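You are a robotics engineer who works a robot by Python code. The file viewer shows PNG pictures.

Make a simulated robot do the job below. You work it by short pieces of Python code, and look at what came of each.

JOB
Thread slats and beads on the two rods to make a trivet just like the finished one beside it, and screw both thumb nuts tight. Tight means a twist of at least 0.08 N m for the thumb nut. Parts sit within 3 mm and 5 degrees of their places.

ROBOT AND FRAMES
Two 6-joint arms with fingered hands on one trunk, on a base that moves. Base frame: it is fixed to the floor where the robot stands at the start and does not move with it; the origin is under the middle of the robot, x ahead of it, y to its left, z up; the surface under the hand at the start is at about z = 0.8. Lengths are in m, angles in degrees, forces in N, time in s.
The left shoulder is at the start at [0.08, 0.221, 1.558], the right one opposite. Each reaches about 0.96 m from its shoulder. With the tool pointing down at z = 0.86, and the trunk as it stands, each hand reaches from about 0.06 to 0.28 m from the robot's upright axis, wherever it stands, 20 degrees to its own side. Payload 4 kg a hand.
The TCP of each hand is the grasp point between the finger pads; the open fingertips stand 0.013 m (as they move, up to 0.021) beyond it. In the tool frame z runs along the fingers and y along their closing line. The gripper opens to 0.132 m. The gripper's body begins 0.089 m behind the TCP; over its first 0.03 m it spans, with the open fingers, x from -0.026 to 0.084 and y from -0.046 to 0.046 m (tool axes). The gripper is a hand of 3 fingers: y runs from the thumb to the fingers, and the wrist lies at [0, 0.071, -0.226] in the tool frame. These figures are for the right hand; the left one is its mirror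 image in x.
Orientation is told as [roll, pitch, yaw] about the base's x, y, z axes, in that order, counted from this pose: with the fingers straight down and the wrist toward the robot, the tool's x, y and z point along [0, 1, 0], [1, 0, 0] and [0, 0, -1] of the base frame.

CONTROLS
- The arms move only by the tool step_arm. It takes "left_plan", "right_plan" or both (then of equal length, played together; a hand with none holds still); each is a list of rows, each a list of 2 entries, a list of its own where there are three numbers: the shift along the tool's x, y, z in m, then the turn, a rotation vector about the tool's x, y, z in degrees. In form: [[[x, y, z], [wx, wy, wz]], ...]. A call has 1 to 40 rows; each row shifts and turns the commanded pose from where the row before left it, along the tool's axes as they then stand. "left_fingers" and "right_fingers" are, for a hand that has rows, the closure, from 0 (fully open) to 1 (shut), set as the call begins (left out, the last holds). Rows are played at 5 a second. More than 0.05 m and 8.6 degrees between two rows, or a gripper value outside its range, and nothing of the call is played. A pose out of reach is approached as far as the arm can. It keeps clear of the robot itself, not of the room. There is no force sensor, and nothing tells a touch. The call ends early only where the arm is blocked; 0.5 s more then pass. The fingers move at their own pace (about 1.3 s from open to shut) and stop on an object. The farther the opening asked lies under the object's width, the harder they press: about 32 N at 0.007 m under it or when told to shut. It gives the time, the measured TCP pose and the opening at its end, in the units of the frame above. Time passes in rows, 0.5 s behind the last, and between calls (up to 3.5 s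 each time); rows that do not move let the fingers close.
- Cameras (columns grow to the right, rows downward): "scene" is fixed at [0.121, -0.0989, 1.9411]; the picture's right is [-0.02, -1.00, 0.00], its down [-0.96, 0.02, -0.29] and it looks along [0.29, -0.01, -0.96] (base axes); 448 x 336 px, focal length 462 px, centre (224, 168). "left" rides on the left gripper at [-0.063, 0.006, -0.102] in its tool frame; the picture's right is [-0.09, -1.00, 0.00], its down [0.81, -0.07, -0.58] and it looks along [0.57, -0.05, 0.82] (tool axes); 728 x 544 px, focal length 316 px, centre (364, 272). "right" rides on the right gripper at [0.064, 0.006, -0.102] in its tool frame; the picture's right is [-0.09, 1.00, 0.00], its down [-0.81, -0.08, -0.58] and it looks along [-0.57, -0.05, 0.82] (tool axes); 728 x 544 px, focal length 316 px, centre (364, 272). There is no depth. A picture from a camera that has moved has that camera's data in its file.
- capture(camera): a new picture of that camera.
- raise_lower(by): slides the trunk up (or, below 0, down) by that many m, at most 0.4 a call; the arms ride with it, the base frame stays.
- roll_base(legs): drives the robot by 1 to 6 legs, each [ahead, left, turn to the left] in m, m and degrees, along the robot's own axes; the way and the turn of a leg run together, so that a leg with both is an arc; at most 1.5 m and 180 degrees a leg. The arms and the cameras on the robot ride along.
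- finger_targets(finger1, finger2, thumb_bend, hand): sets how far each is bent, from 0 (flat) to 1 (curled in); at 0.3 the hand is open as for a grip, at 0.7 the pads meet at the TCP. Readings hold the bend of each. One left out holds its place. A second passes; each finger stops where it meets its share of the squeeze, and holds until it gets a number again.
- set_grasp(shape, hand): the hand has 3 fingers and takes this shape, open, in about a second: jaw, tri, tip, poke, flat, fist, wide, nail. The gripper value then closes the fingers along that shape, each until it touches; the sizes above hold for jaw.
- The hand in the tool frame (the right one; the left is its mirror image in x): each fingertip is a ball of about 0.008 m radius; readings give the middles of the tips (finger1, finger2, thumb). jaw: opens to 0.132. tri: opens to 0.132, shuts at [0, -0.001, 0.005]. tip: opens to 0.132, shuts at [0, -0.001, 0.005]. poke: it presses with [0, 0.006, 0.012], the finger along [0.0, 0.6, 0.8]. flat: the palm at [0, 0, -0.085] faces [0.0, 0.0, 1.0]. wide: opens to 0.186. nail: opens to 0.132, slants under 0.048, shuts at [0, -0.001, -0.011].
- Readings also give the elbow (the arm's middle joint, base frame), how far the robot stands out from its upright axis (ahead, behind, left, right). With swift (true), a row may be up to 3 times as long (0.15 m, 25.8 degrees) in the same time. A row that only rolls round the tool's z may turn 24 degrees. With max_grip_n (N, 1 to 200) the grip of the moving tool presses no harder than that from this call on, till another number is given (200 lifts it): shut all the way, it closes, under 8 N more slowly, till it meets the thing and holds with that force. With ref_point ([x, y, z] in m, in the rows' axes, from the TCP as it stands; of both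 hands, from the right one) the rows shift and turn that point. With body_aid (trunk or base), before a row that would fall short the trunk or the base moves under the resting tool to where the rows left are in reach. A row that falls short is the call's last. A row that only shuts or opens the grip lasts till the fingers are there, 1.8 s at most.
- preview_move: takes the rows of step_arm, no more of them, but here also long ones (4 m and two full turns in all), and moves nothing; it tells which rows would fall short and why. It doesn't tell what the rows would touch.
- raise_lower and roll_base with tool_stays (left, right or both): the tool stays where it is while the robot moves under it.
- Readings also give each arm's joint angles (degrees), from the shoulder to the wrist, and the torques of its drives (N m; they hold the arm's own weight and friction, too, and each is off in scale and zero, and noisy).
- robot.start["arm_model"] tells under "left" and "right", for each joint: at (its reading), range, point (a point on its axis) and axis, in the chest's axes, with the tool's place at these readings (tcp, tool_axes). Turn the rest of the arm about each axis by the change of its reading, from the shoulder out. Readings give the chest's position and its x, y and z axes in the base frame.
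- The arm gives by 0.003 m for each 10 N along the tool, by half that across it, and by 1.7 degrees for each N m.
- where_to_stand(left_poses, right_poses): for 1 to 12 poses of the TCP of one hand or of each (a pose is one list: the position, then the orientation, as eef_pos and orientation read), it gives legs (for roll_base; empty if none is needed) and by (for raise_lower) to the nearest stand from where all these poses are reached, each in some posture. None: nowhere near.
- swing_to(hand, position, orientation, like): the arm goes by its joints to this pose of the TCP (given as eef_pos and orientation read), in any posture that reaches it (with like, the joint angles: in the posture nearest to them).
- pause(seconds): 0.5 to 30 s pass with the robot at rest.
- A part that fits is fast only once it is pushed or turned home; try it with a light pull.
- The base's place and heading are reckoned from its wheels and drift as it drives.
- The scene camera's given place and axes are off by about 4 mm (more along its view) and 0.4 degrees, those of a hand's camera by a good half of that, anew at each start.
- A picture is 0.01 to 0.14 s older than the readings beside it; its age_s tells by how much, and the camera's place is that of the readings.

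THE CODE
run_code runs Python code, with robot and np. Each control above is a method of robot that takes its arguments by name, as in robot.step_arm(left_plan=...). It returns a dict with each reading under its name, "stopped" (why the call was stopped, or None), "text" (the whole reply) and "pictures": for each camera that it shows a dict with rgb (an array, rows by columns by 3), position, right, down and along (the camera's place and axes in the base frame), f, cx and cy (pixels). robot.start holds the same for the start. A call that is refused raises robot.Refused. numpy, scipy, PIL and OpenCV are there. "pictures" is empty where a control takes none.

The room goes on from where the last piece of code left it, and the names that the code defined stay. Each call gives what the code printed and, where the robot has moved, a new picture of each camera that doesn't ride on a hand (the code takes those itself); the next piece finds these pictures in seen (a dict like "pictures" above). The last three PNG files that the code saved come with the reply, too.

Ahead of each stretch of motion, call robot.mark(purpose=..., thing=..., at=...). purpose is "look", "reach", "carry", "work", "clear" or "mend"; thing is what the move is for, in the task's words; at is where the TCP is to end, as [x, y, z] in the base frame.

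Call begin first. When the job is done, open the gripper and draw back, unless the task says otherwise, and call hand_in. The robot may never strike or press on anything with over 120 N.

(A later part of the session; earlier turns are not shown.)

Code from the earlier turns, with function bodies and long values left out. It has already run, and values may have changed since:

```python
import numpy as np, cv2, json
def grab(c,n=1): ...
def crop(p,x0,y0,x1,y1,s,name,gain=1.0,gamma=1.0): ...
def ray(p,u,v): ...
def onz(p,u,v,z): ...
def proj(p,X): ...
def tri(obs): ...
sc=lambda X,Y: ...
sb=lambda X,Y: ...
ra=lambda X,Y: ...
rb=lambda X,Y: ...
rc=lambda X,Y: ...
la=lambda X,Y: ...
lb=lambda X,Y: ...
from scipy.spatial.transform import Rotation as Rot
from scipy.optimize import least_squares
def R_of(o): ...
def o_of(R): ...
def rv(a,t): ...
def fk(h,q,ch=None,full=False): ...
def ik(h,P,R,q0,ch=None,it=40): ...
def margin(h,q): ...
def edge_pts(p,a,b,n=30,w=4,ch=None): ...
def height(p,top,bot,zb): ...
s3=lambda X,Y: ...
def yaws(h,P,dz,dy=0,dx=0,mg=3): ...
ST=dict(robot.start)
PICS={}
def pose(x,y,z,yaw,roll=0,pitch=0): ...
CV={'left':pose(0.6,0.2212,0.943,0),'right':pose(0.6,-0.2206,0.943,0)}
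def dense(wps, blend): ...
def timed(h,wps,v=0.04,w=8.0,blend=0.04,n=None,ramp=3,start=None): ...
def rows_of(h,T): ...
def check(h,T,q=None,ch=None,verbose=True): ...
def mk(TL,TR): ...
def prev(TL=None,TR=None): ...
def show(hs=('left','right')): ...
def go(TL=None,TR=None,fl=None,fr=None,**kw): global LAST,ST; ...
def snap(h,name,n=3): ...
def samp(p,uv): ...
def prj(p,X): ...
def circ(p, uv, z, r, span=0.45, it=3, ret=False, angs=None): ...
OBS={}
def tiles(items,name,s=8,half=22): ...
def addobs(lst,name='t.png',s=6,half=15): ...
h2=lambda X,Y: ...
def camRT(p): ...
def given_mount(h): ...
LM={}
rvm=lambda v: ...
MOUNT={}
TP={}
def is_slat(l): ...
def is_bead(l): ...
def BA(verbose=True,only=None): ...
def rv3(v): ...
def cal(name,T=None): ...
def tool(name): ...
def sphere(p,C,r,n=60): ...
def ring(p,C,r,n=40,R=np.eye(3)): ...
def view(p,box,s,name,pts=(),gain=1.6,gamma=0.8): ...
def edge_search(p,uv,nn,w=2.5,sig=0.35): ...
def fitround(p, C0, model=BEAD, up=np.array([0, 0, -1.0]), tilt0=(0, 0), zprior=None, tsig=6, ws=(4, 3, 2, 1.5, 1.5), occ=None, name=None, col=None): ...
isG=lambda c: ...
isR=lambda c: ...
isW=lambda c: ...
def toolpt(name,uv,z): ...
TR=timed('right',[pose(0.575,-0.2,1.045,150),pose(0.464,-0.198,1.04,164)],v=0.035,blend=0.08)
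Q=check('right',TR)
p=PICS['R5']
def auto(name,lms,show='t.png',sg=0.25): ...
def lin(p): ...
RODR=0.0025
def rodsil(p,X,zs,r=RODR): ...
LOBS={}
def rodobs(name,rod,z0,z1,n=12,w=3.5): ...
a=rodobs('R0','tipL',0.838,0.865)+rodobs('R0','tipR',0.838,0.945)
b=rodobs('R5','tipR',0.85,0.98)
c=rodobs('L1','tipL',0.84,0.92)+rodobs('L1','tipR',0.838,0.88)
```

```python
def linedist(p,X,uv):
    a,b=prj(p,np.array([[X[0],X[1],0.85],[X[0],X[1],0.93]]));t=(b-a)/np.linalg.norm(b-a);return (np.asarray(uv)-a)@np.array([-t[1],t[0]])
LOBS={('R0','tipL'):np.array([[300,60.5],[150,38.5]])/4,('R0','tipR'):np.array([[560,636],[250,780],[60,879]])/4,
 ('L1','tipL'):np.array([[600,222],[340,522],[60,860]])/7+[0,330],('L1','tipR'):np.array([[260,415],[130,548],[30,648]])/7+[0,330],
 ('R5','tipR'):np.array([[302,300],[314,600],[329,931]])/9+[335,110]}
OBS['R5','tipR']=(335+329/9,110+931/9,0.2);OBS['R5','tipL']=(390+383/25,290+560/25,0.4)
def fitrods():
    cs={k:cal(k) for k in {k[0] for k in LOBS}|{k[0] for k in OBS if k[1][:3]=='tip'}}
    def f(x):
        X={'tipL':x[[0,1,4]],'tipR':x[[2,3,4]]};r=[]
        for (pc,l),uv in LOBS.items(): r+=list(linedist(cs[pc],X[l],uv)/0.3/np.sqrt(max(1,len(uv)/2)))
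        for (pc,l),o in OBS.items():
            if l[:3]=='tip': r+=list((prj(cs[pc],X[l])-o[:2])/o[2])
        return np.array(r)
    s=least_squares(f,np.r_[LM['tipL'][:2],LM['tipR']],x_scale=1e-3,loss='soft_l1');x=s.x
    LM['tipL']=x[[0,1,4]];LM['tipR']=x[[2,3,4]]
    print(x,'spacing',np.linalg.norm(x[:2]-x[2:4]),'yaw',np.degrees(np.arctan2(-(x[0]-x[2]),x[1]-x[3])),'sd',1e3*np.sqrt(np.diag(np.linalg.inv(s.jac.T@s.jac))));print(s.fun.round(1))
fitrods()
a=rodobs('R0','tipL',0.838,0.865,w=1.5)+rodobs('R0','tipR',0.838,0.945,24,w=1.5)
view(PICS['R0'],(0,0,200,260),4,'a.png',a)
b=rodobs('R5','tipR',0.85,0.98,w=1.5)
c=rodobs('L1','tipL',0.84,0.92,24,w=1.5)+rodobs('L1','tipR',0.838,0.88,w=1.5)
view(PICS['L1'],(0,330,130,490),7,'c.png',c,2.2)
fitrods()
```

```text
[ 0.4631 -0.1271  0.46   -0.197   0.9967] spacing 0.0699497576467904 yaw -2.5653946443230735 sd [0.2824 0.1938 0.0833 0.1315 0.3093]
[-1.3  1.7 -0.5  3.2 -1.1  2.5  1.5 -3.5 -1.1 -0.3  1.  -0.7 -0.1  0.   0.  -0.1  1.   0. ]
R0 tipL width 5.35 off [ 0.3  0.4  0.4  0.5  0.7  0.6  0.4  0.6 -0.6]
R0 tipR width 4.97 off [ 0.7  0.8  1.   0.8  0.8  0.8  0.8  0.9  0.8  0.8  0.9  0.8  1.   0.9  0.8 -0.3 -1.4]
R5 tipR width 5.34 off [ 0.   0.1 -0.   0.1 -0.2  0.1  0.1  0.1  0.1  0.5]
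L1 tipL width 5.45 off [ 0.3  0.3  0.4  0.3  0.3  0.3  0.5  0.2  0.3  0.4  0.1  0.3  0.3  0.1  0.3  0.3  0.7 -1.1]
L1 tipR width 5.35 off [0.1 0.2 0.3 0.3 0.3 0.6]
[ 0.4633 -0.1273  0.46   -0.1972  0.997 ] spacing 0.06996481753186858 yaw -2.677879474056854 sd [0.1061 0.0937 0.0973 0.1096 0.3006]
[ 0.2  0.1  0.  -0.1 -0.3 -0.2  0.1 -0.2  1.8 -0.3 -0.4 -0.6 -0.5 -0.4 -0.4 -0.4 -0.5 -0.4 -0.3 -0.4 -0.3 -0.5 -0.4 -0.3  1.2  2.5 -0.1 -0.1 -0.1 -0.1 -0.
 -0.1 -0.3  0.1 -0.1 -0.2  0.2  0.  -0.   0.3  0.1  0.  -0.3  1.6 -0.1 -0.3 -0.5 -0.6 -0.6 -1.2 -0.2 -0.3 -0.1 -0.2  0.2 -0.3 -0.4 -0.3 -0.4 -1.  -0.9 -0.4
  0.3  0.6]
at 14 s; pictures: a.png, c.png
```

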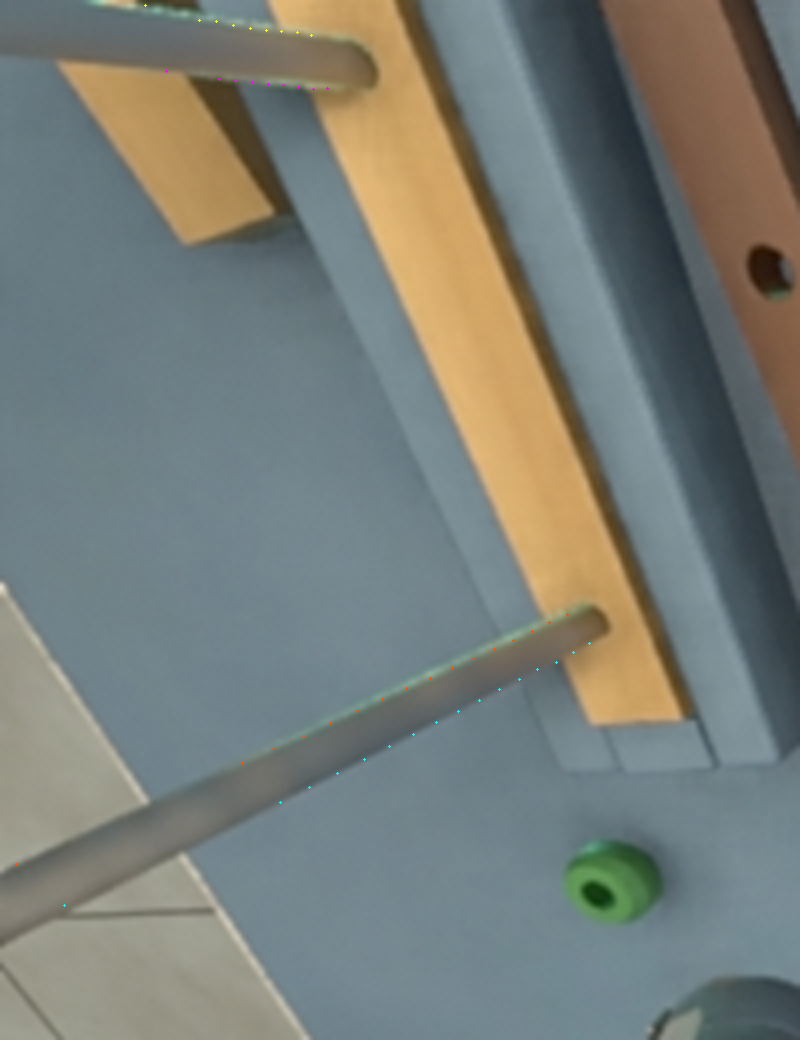

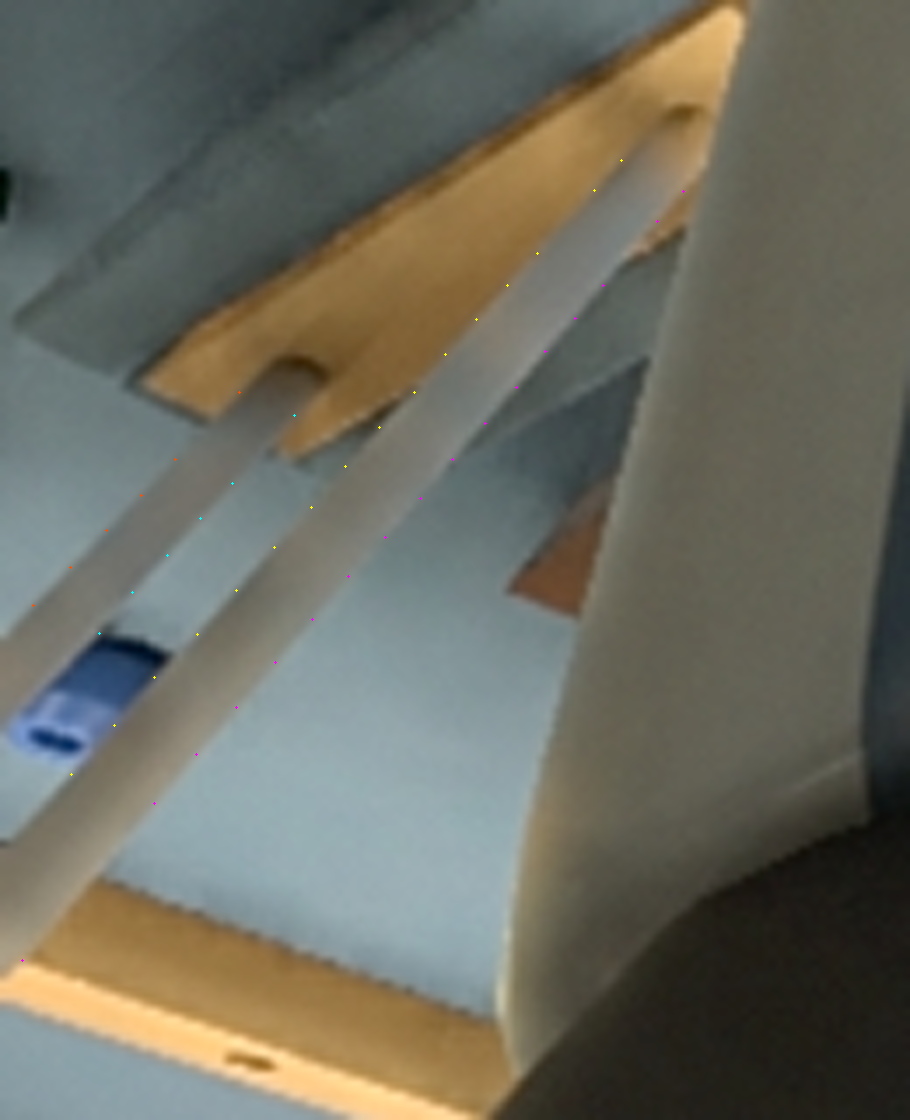

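```python
def gam(p,g):
    q=dict(p);q['f32']=((p['f32']/100)**g*100);return q
for g in (1,1.6,2.2):
    print('gamma',g)
    for nm,l,cf in (('R2','G3',None),('L2','G2',None),('L2','R3',None),('L2','W3',None),('L1','G2',None),('R1','G3',None)):
        T=TP[nm];X=T[1].T@(LM[l]-T[0]);print(' ',nm,l,(X*1e3).round(2),end=' ')
        fitround(gam(tool(nm),g),X,col=cf,ws=(2,1.5,1.5))
    for nm,c0 in (('R3',[.0009,.0026,.006]),('R4',[.0007,.0036,.006]),('R5',[0,.0034,.0065])):
        print(' ',nm,end=' ');fitround(gam(tool(nm),g),c0,col=isG,tilt0=(3,1))
```

```text
gamma 1
  R2 G3 [0.05 1.47 5.77] top [-0.58  1.46  6.79] tilt [0.3 1.1] bottom [-0.36  1.4  18.79] med 0.26 n 202
  L2 G2 [0.21 1.23 5.94] top [0.67 1.16 6.7 ] tilt [-0.2 -0.9] bottom [ 0.47  1.21 18.7 ] med 0.39 n 203
  L2 R3 [33.63 21.79  5.91] top [34.71 21.94  7.15] tilt [-0.3 -0.9] bottom [34.53 22.   19.15] med 0.3 n 196
  L2 W3 [-10.79 109.81   5.91] top [-10.75 109.86   5.96] tilt [0.6 0.1] bottom [-10.74 109.73  17.95] med 0.42 n 194
  L1 G2 [ 0.88 -4.37 58.64] top [ 1.5  -4.48 60.28] tilt [ 0.3 -2.1] bottom [ 1.05 -4.55 72.27] med 0.55 n 218
  R1 G3 [-3.15  2.55 59.91] top [-3.75  2.57 61.55] tilt [-0.1  1.8] bottom [-3.37  2.58 73.54] med 0.53 n 216
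  R3 top [0.45 2.61 6.87] tilt [-0.2  0.6] bottom [ 0.59  2.65 18.87] med 0.38 n 191
  R4 top [0.2  3.54 7.1 ] tilt [ 3.7 -0.1] bottom [ 0.17  2.76 19.08] med 0.31 n 189
  R5 top [-0.82  3.37  8.14] tilt [4.3 3.4] bottom [-0.12  2.47 20.09] med 0.56 n 185
gamma 1.6
  R2 G3 [0.05 1.47 5.77] top [-0.08  1.48  5.93] tilt [0.2 0.8] bottom [ 0.08  1.45 17.93] med 0.46 n 202
  L2 G2 [0.21 1.23 5.94] top [0.34 1.18 6.12] tilt [-0.4 -1.2] bottom [ 0.1   1.26 18.12] med 0.41 n 203
  L2 R3 [33.63 21.79  5.91] top [34.26 21.85  6.6 ] tilt [-0.2 -0.3] bottom [34.2  21.89 18.6 ] med 0.31 n 196
  L2 W3 [-10.79 109.81   5.91] top [-10.72 109.89   6.  ] tilt [ 0.5 -0. ] bottom [-10.72 109.79  18.  ] med 0.56 n 194
  L1 G2 [ 0.88 -4.37 58.64] top [ 1.18 -4.42 59.44] tilt [ 0.5 -2.9] bottom [ 0.58 -4.52 71.43] med 0.36 n 216
  R1 G3 [-3.15  2.55 59.91] top [-3.39  2.59 60.56] tilt [-0.1  2.6] bottom [-2.85  2.61 72.54] med 0.43 n 212
  R3 top [0.11 2.59 7.39] tilt [-0.2 -0.5] bottom [ 0.01  2.64 19.39] med 0.5 n 192
  R4 top [0.61 3.56 6.38] tilt [3.8 0.1] bottom [ 0.62  2.76 18.36] med 0.52 n 191
  R5 top [-0.39  3.38  7.4 ] tilt [4.6 3.3] bottom [ 0.29  2.42 19.34] med 0.4 n 186
gamma 2.2
  R2 G3 [0.05 1.47 5.77] top [0.31 1.48 5.25] tilt [-0.   0.5] bottom [ 0.4   1.49 17.25] med 0.65 n 202
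  L2 G2 [0.21 1.23 5.94] top [0.2  1.19 5.85] tilt [-0.4 -1.5] bottom [-0.12  1.28 17.85] med 0.61 n 203
  L2 R3 [33.63 21.79  5.91] top [33.98 21.79  6.25] tilt [-0.2 -0.3] bottom [33.92 21.83 18.25] med 0.5 n 196
  L2 W3 [-10.79 109.81   5.91] top [-10.63 110.05   6.17] tilt [0.5 0. ] bottom [-10.62 109.95  18.17] med 0.67 n 194
  L1 G2 [ 0.88 -4.37 58.64] top [ 1.08 -4.4  59.14] tilt [ 0.5 -3.4] bottom [ 0.37 -4.51 71.12] med 0.47 n 214
  R1 G3 [-3.15  2.55 59.91] top [-3.17  2.61 60.05] tilt [0.1 3.1] bottom [-2.52  2.59 72.03] med 0.58 n 210
  R3 top [-0.13  2.59  7.76] tilt [-0.4 -1.2] bottom [-0.38  2.68 19.76] med 0.55 n 194
  R4 top [0.91 3.59 5.86] tilt [4.1 0.2] bottom [ 0.96  2.72 17.83] med 0.71 n 191
  R5 top [-0.24  3.38  7.14] tilt [4.7 3.5] bottom [ 0.49  2.39 19.08] med 0.69 n 185
at 14 s; pictures: none, as the robot has not moved
```

```python
GONE={'G3'}
def fingermask(p,uv):
    # rough: occluded by the hand (lower corners / finger wedges)
    u,v=uv
    if p['hand']=='left': u=728-u
    return v>490 or (u>365 and u<660 and v>195+max(0,(u-400))*0.15 and (v<300+(u-365)*0.9)) or (u<362 and u>120 and v>225+(330-u)*0.4 and v<275+(362-u)*0.9 ) or (u>455 and u<700 and v>240) or (u>110 and u<275 and v>290)
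def locate(name,extra=(),skip=(),tips=True,rods=(),maxd=0.45,show='t.png'):
    TP.pop(name,None);p0=cal(name);T0=p0['T'];T=T0
    for k in [k for k in OBS if k[0]==name]: OBS.pop(k)
    for k in [k for k in LOBS if k[0]==name]: LOBS.pop(k)
    for rnd in range(2):
        p=cal(name,T);pg=gam(p,2.0);ob={};it=[]
        for l,X in LM.items():
            if l in GONE or l[:2] in GONE or l in skip or not(is_bead(l) or is_slat(l)): continue
            d=X-p['position']
            if d@p['along']<0.03 or np.linalg.norm(d)>maxd or abs(d[2])/np.linalg.norm(d)<0.42: continue
            uv=prj(p,X)
            if not(12<uv[0]<716 and 12<uv[1]<530) or (fingermask(p,uv) and l not in extra): continue
            r0=0.0034 if is_slat(l) else 0.0031
            try: c,r,e,E=circ(p,uv,X[2],r0,ret=True)
            except Exception: continue
            if e<0.22 and 0.72<r/r0<1.1 and np.linalg.norm(c-uv)<(4 if rnd==0 else 1.2):
                ob[l]=(c[0],c[1],0.2 if e<0.13 else 0.35);it.append((p,c,E,l))
        if tips and rnd:
            for l in ('tipL','tipR'):
                uv=prj(p,LM[l])
                if l in skip or (LM[l]-p['position'])@p['along']<0.03 or not(12<uv[0]<716 and 12<uv[1]<490) or (fingermask(p,uv) and l not in extra): continue
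                c,r,e,E=circ(p,uv,LM[l][2],0.002,span=0.4,ret=True)
                if e<0.2 and 0.0016<r<0.0026 and np.linalg.norm(c-uv)<2.5: ob[l]=(c[0],c[1],0.3);it.append((p,c,E,l))
        lo={}
        if rnd:
            TP[name]=T
            for rod,z0,z1 in rods: rodobs(name,rod,z0,z1,w=1.5);lo[rod]=LOBS[name,rod]
        def mkT(x): return (T0[0]+x[:3]*1e-3,rv3(x[3:]*1e-3)@T0[1])
        m=MOUNT[p['hand']]
        def f(x):
            t=mkT(x);R=t[1]@m[1];q=dict(position=t[0]+t[1]@m[0],right=R[:,0],down=R[:,1],along=R[:,2],f=p['f'],cx=p['cx'],cy=p['cy'])
            r=[x[:3]/0.5,x[3:]/1.4]+[(prj(q,LM[l])-o[:2])/o[2] for l,o in ob.items()]
            r+=[linedist(q,LM[l],uv)/0.25/np.sqrt(max(1,len(uv)/2)) for l,uv in lo.items() if len(uv)]
            return np.concatenate(r)
        s=least_squares(f,np.zeros(6),loss='soft_l1',f_scale=1.5);T=mkT(s.x)
    TP[name]=T
    for l,o in ob.items(): OBS[name,l]=o
    sd=np.sqrt(np.diag(np.linalg.inv(s.jac.T@s.jac)));c=PICS[name]['cmd']
    print(name,list(ob),'max res %.1f'%np.abs(s.fun[6:]).max() if len(s.fun)>6 else '','d',s.x.round(1),'sd',sd[:3].round(2),'true-cmd',((T[0]-c[:3])*1e3).round(2),Rot.from_matrix(T[1]@R_of(c[3:]).T).as_rotvec(degrees=True).round(2))
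    if it and show: tiles(it,show,5,15)
    return T
def cmd_for(name,Rt,pt_tool,X):
    # commanded pose that puts the tool point at X with true orientation Rt, given the error seen in picture name
    T=TP[name];c=PICS[name]['cmd'];eP=T[0]-c[:3];eR=T[1]@R_of(c[3:]).T
    o=o_of(eR.T@Rt);o[2]+=360*np.round((c[5]-o[2])/360)
    return np.r_[X-Rt@pt_tool-eP,o]
def align(R,ax,to=np.array([0,0,-1.])):
    a=R@ax;v=np.cross(a,to);s=np.linalg.norm(v)
    return R if s<1e-9 else rv3(v/s*np.arcsin(s))@R
T=locate('R5',extra=('tipR','tipL'),rods=[('tipR',0.85,0.98)])
bb=np.array([0.65,2.45,18.8])*1e-3;ax=rv3(np.radians([4.5,3.2,0]))@np.array([0,0,1.])
print('bottom now - tip',(T[0]+T[1]@bb-LM['tipR'])*1e3)
tgt=cmd_for('R5',align(T[1],ax),bb,LM['tipR']+[0,0,0.003]);print(tgt)
TR=timed('right',[tgt],v=0.008,w=2);check('right',TR)
robot.mark(purpose='carry',thing='green bead',at=tgt[:3].tolist())
go(None,TR)
p=snap('right','R6');view(p,(230,100,530,350),5,'a.png',gain=1.5)
T=locate('R6',rods=[('tipR',0.85,0.97)],skip=('tipR',))
top,ax,tl=fitround(gam(tool('R6'),2.1),[0,.0034,.0068],tilt0=(4.5,3.2),col=isG,name='b.png')
bb=top+ax*0.012;print('bottom - tip',(T[0]+T[1]@bb-LM['tipR'])*1e3,'axis',T[1]@ax)
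```

```text
R5 tipR width 5.32 off [ 0.1  0.2  0.1  0.1 -0.2  0.2  0.2  0.2  0.2  0.6]
R5 ['G4', 'D3a', 'D3b', 'D2a', 'D2b', 'tipL', 'tipR'] max res 0.9 d [-0.1  0.1  0.2  1.   0.8  0.8] sd [0.12 0.2  0.25] true-cmd [-2.16  0.09  1.35] [-0.06  0.03  0.11]
bottom now - tip [-0.749  -0.661  25.5308]
[  0.4659  -0.1988   1.0172  -3.2727  -4.4851 164.1341]
right 6 rows; min margin 13.4 at 5 [  -4.   -6.    0.  113.  -10.  -73. -159.] end [  -4.   -6.    0.  113.  -10.  -73. -159.]
right cmd [  0.4659  -0.1988   1.0172  -3.2727  -4.4851 164.1341] err mm [-1.6 -0.5  0.7] deg [-0.2 -0.   0.1] w 0.0047 q [-4.3, -7.1, 0.0, 114.8, -9.7, -73.1, -158.8]
t 16.0 chest [0.0022, -0.0006, 1.5579] stopped None
R6 tipR width 5.15 off [ 0.1  0.1 -0.  -0.1  0.1  0.2  0.3 -0.1  0.  -0.1 -0.1]
R6 ['W4', 'G4', 'D3b', 'D2a', 'D2b'] max res 0.7 d [-0.1 -0.1  0.6 -0.2 -0.3  0.1] sd [0.16 0.25 0.32] true-cmd [-1.73 -0.35  1.34] [-0.15 -0.06  0.04]
top [-0.1   3.37  6.86] tilt [4.4 3.4] bottom [ 0.62  2.46 18.8 ] med 0.57 n 186
bottom - tip [ 0.4561 -0.4247  2.9881] axis [-0.0018 -0.0047 -1.    ]
at 16 s; pictures: scene, a.png, t.png, b.png
```

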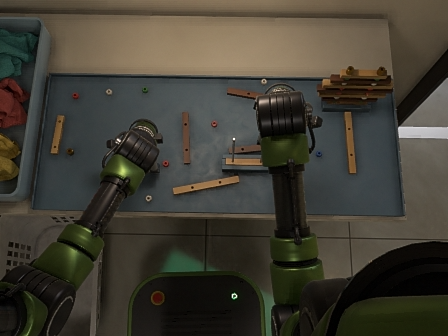

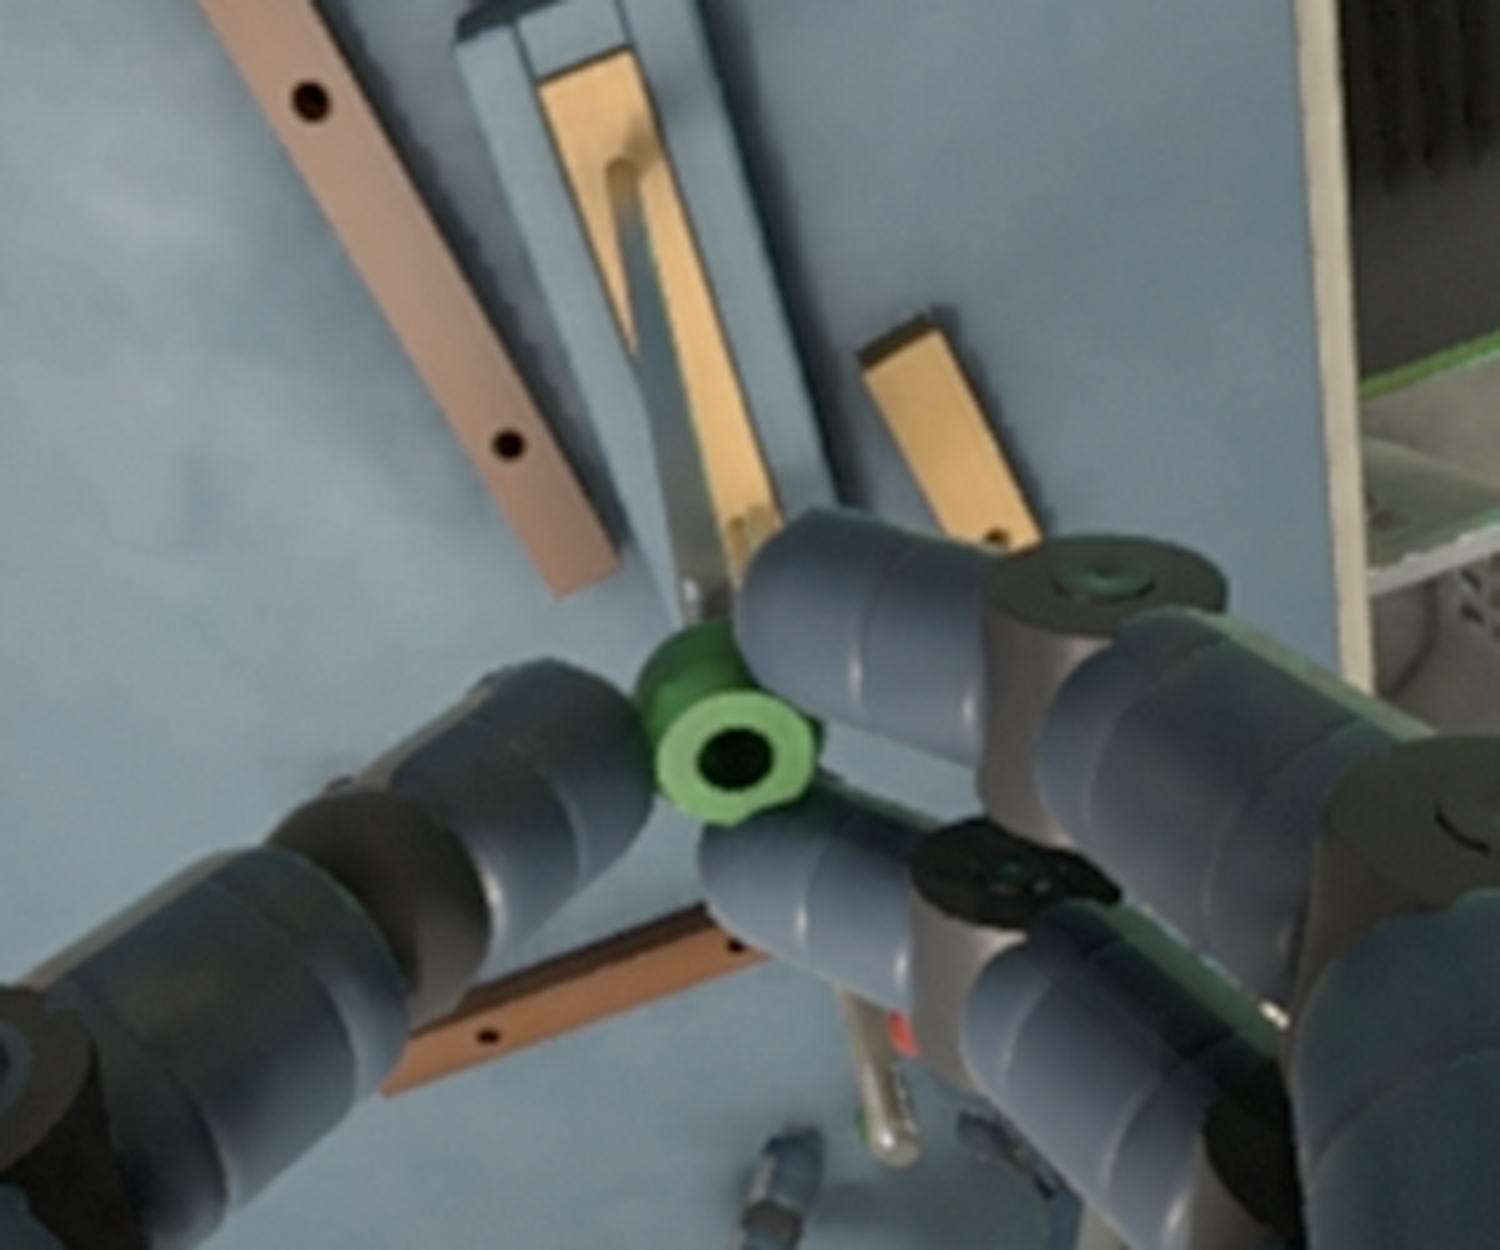

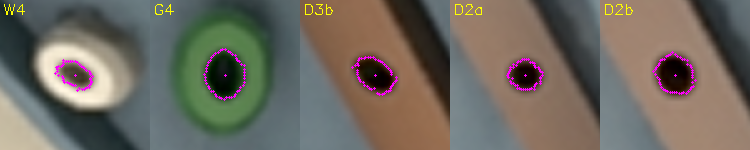

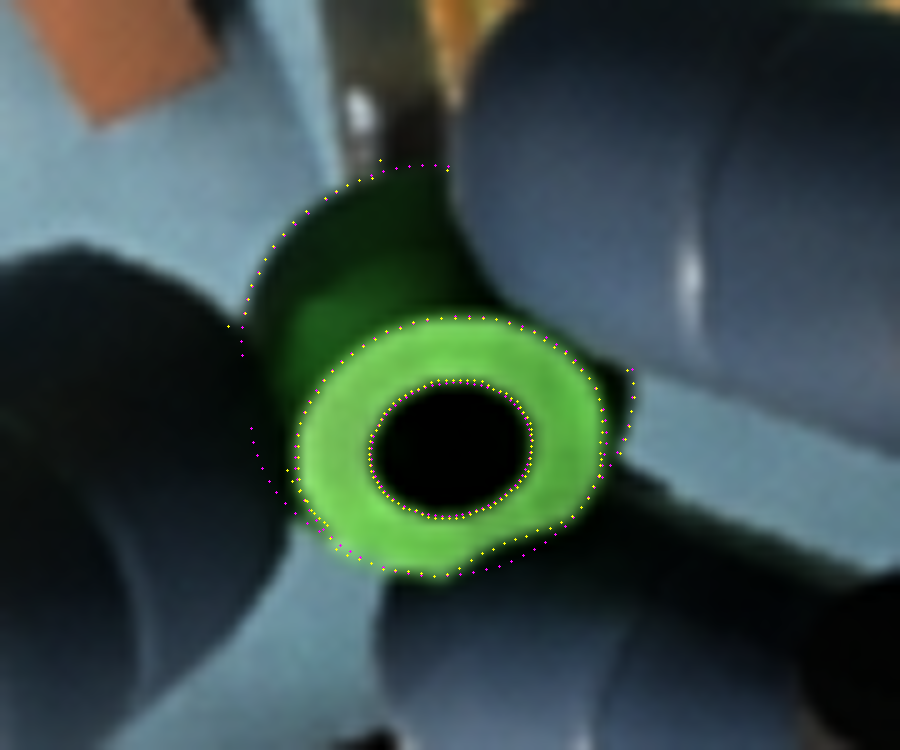

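```python
c=CV['right'].copy();c[:2]+=[-0.00045,0.0004]
w1=c.copy();w1[2]-=0.001;w2=c.copy();w2[2]-=0.009
TR=timed('right',[w1,w2],v=0.002,blend=0.0005,ramp=1)
robot.mark(purpose='carry',thing='green bead',at=w2[:3].tolist())
go(None,TR);print(ST['right_joint torques'],ST['right_bend'])
p=snap('right','R7')
T=locate('R7',rods=[('tipR',0.85,0.97)],skip=('tipR',),show=None)
top,ax,tl=fitround(gam(tool('R7'),2.1),[0,.0034,.0068],tilt0=(4.5,3.2),col=isG)
view(p,(320,190,440,290),10,'b.png',gain=2)
bb=top+ax*0.012;print('bottom - tip',(T[0]+T[1]@bb-LM['tipR'])*1e3,'axis',T[1]@ax)
```

```text
right cmd [  0.4654  -0.1984   1.0082  -3.2727  -4.4851 164.1341] err mm [-1.4 -0.3  0.1] deg [-0.2 -0.   0.1] w 0.0048 q [-4.4, -7.5, 0.0, 113.5, -9.9, -71.5, -158.3]
t 17.5 chest [0.002, -0.0006, 1.558] stopped None
[1.03, 5.68, -1.15, 5.66, -0.72, 0.35, 0.43] [0.67, 0.7, 0.68]
R7 tipR width 5.17 off [0.2 0.2 0.3 0.2 0.4 0.5 0.5 0.5 0.5 0.5]
R7 ['W4', 'G4', 'D3a', 'D3b', 'D2a', 'D2b', 'tipL'] max res 1.3 d [ 0.2  0.4  0.6  0.1  1.4 -0.5] sd [0.12 0.25 0.22] true-cmd [-1.74 -0.12  1.41] [-0.18  0.04  0.04]
top [-0.24  3.31  7.1 ] tilt [3.9 2.8] bottom [ 0.36  2.51 19.06] med 0.58 n 185
bottom - tip [-0.0181  0.474  -6.1792] axis [-0.0092  0.007  -0.9999]
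at 17 s; pictures: scene, b.png
```

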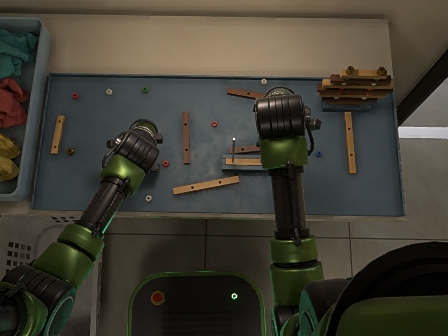

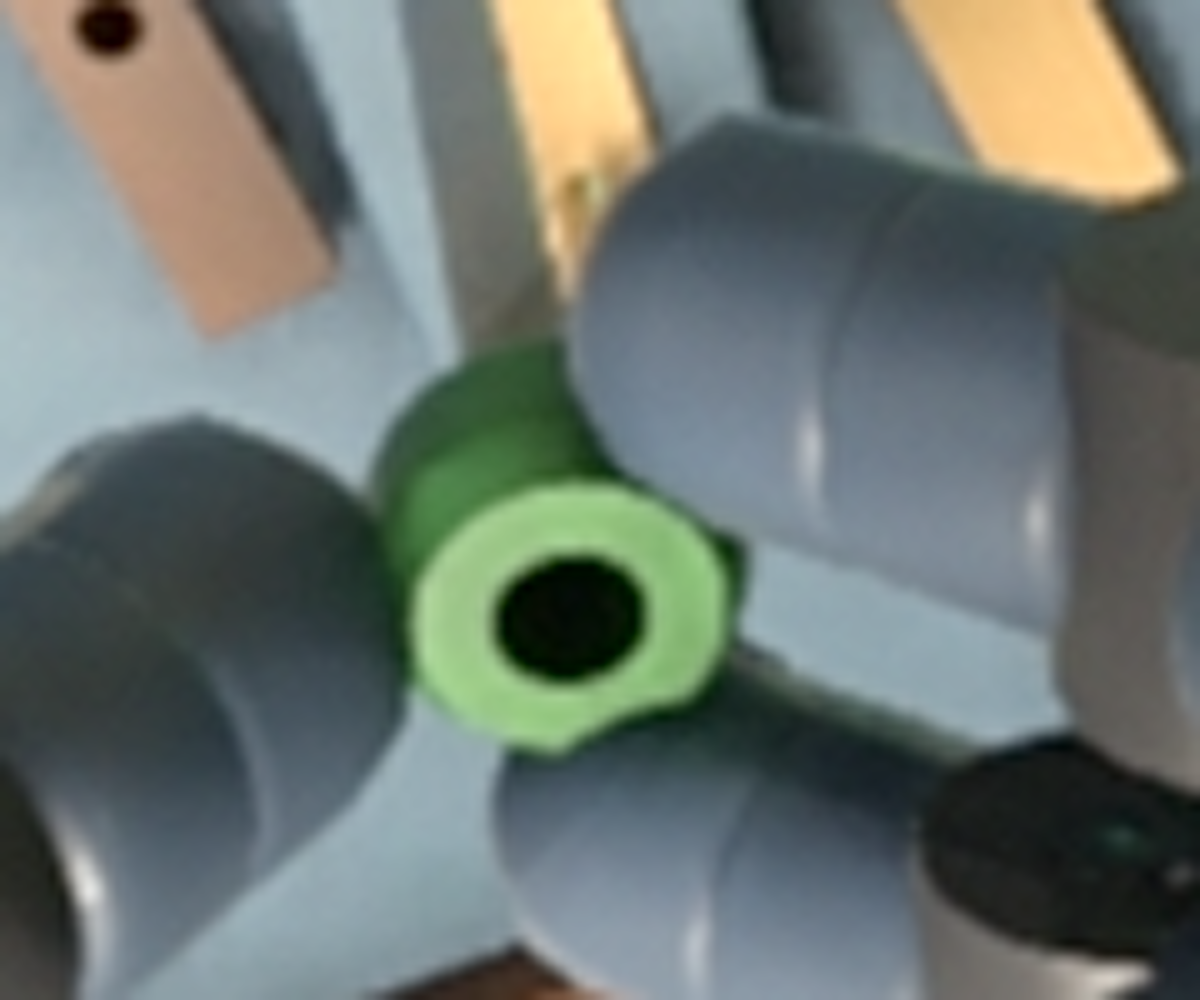

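```python
c=CV['right'].copy();c[2]=0.94;c[1]-=0.0003
TR=timed('right',[c],v=0.014);check('right',TR)
robot.mark(purpose='carry',thing='green bead',at=c[:3].tolist())
go(np.array([CV['left']]*len(TR)),TR,fl=1.0,max_grip_n=5);print(ST['right_joint torques'],ST['right_bend'],ST['left_bend'],ST['left_fingertips'])
p=snap('right','R8');view(p,(300,170,460,310),7,'a.png',gain=2)
p=snap('left','L3');view(p,(290,170,450,310),7,'b.png',gain=2)
fitround(gam(tool('L3'),2.1),[0,.002,.0065],col=isG)
```

```text
right 8 rows; min margin 13.8 at 0 [  -4.   -6.    0.  112.  -10.  -71. -158.] end [  -4.   -7.    0.  102.  -11.  -60. -156.]
left cmd [   0.4905    0.077     0.8217    0.        0.     -178.    ] err mm [-1.9 -1.3  1.2] deg [ 0.  -0.1 -0. ] w 0.0046 q [-23.6, 1.9, 0.0, 71.2, -26.4, -38.8, -138.7]
right cmd [  0.4654  -0.1987   0.94    -3.2727  -4.4851 164.1341] err mm [-2.2 -0.3  2. ] deg [-0.2 -0.   0.1] w 0.0056 q [-4.3, -8.2, 0.0, 102.9, -10.7, -60.4, -156.3]
t 19.4 chest [0.0022, -0.0006, 1.5579] stopped None
[1.57, 6.26, -1.69, 6.92, -0.9, 0.35, 0.36] [0.68, 0.7, 0.68] [0.68, 0.69, 0.69] [[-0.0122, 0.0109, 0.0052], [0.0116, 0.0087, 0.0045], [0.0003, -0.0117, 0.0038]]
top [-0.81  2.18  6.55] tilt [ 0.6 -0.7] bottom [-0.95  2.06 18.55] med 0.48 n 185
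at 19 s; pictures: scene, a.png, b.png
```

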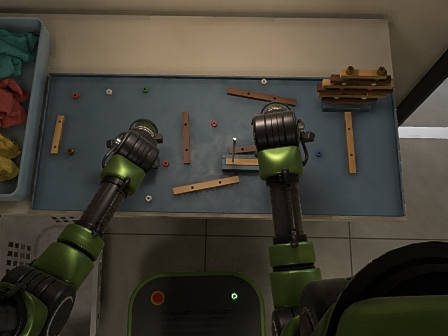

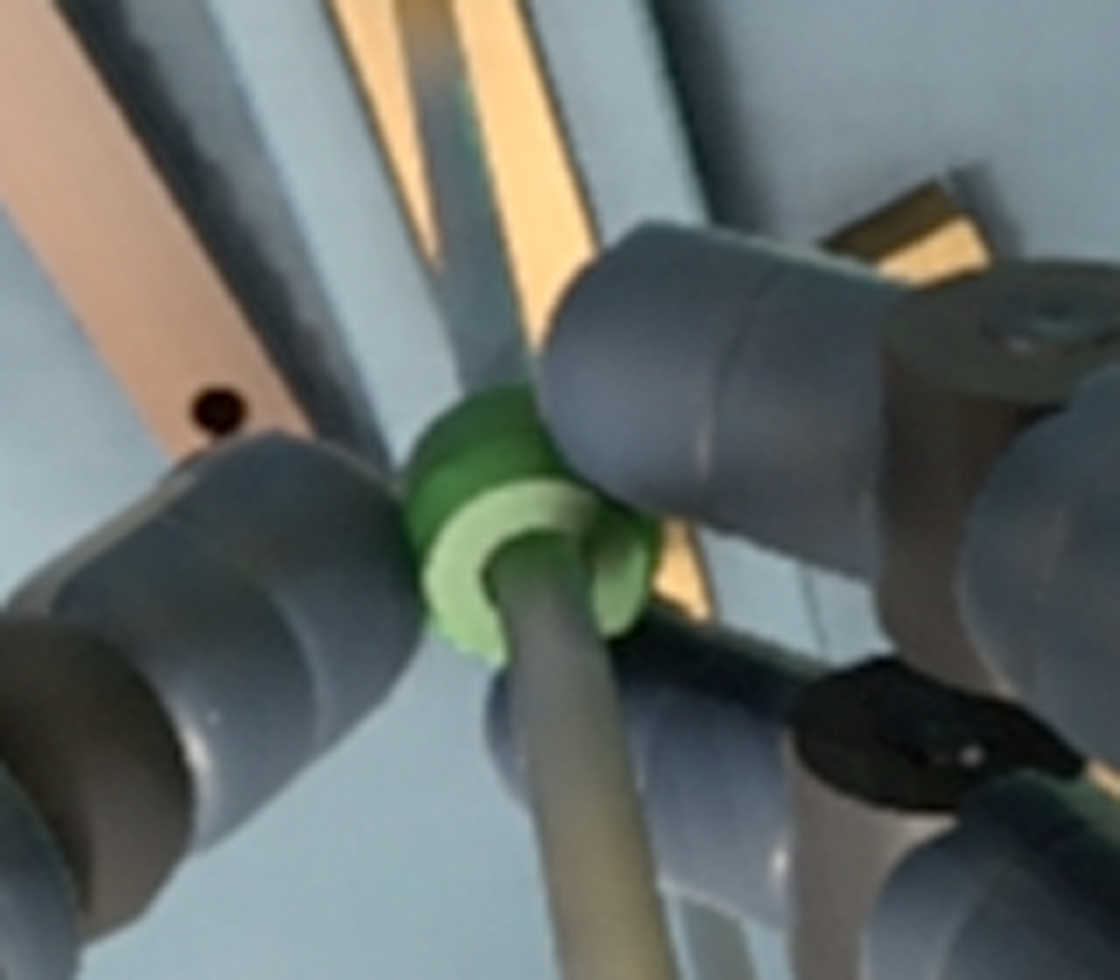

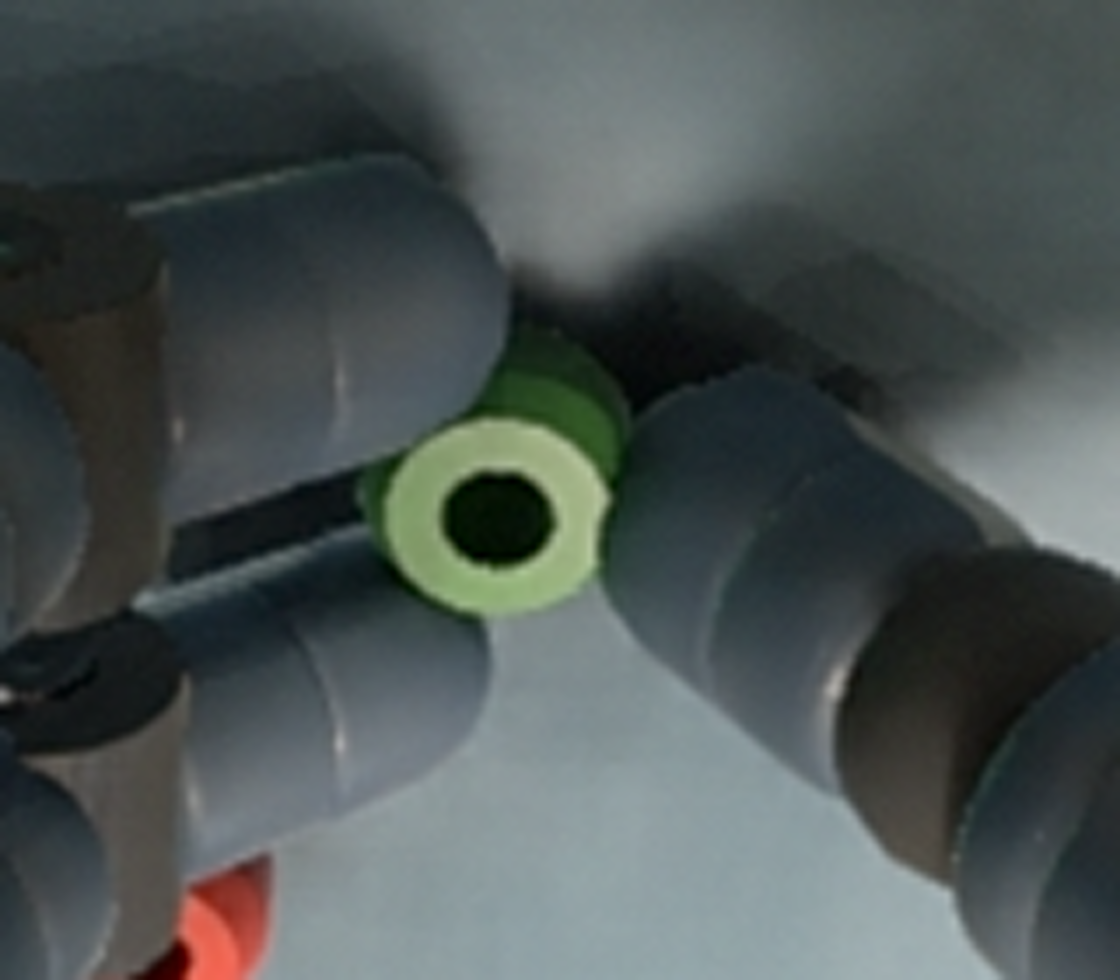

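```python
GONE|={'G2'}
def hold(h,n): return np.repeat(CV[h][None],n,0)
c=CV['right'].copy()
TR=np.r_[hold('right',2),timed('right',[pose(0.453,-0.245,0.94,162,-3,-4),pose(0.465,-0.31,0.91,125),pose(0.49,-0.325,0.865,70),pose(0.50,-0.32,0.855,4)],v=0.02,blend=0.03)]
TL=timed('left',[pose(0.49,0.075,0.93,-178),pose(0.47,-0.03,1.05,-174),pose(0.467,-0.127,1.045,-172),pose(0.467,-0.127,1.024,-172)],v=0.025,blend=[0.06,0.05,0.015],n=len(TR))
prev(TL,TR)
```

```text
left 27 rows; min margin 25.3 at 7 [ -25.   -1.    0.   91.  -21.  -56. -147.] end [ -48.   16.    0.   88.  -33.  -80. -125.]
right 27 rows; min margin 6.7 at 26 [  11.   25.    0.   44.  -10. -108.  -15.] end [  11.   25.    0.   44.  -10. -108.  -15.]
every row is in reach
left fingertips at the last pose, as now bent (base frame): [[0.453, -0.117, 1.019], [0.458, -0.141, 1.019], [0.477, -0.126, 1.02]]
right fingertips at the last pose, as now bent (base frame): [[0.51, -0.308, 0.851], [0.506, -0.332, 0.851], [0.487, -0.321, 0.852]]
at 19 s; pictures: scene
```

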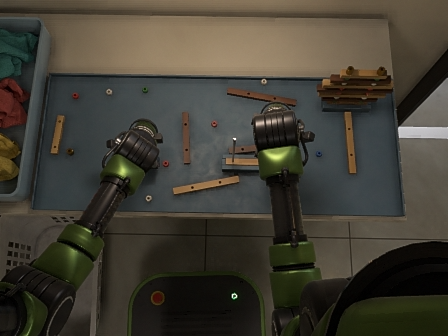

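```python
robot.mark(purpose='carry',thing='green bead',at=[0.467,-0.127,1.024])
go(TL,TR,fr=0.74)
print(ST['left_bend'],ST['left_fingertips'])
p=snap('left','L4');view(p,(0,0,728,544),2,'a.png',gain=1.4)
p=snap('right','R9');view(p,(0,0,728,544),2,'c.png',gain=1.6)
T=locate('L4',rods=[('tipL',0.85,0.98)],show=None)
top,ax,tl=fitround(gam(tool('L4'),2.1),[-.0008,.0025,.0066],col=isG,name='b.png')
bb=top+ax*0.012;print('bottom - tip',(T[0]+T[1]@bb-LM['tipL'])*1e3,'axis',T[1]@ax)
```

```text
left cmd [   0.467   -0.127    1.024    0.       0.    -172.   ] err mm [-2.2 -1.3 -0.6] deg [ 0.   0.  -0.2] w 0.0033 q [-48.8, 14.9, 0.0, 89.0, -33.0, -80.6, -124.7]
right cmd [ 0.5   -0.32   0.855  0.     0.     4.   ] err mm [-0.6 -1.   0.6] deg [0. 0. 0.] w 0.0342 q [10.9, 23.6, 0.0, 47.5, -10.2, -109.7, -14.9]
t 26.1 chest [0.0047, -0.0018, 1.5579] stopped None
[0.69, 0.69, 0.69] [[-0.0117, 0.0098, 0.0048], [0.0116, 0.0087, 0.0045], [0.0005, -0.0122, 0.005]]
L4 tipL width 5.49 off [-0.2 -0.2 -0.2 -0.3 -0.1 -0.2 -0.2 -0.2 -0.  -0.8]
L4 ['W4', 'D3a', 'D2a', 'LAb', 'R4'] max res 1.2 d [ 0.1  0.3 -0.1  0.3  0.4 -1. ] sd [0.17 0.26 0.3 ] true-cmd [-1.82 -1.43 -0.49] [-0.    0.06 -0.28]
top [-0.78  2.17  6.75] tilt [ 1.9 -0.8] bottom [-0.94  1.78 18.74] med 0.55 n 184
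bottom - tip [-0.0344 -0.4014  7.7538] axis [ 0.0299  0.0176 -0.9994]
at 26 s; pictures: scene, a.png, c.png, b.png
```

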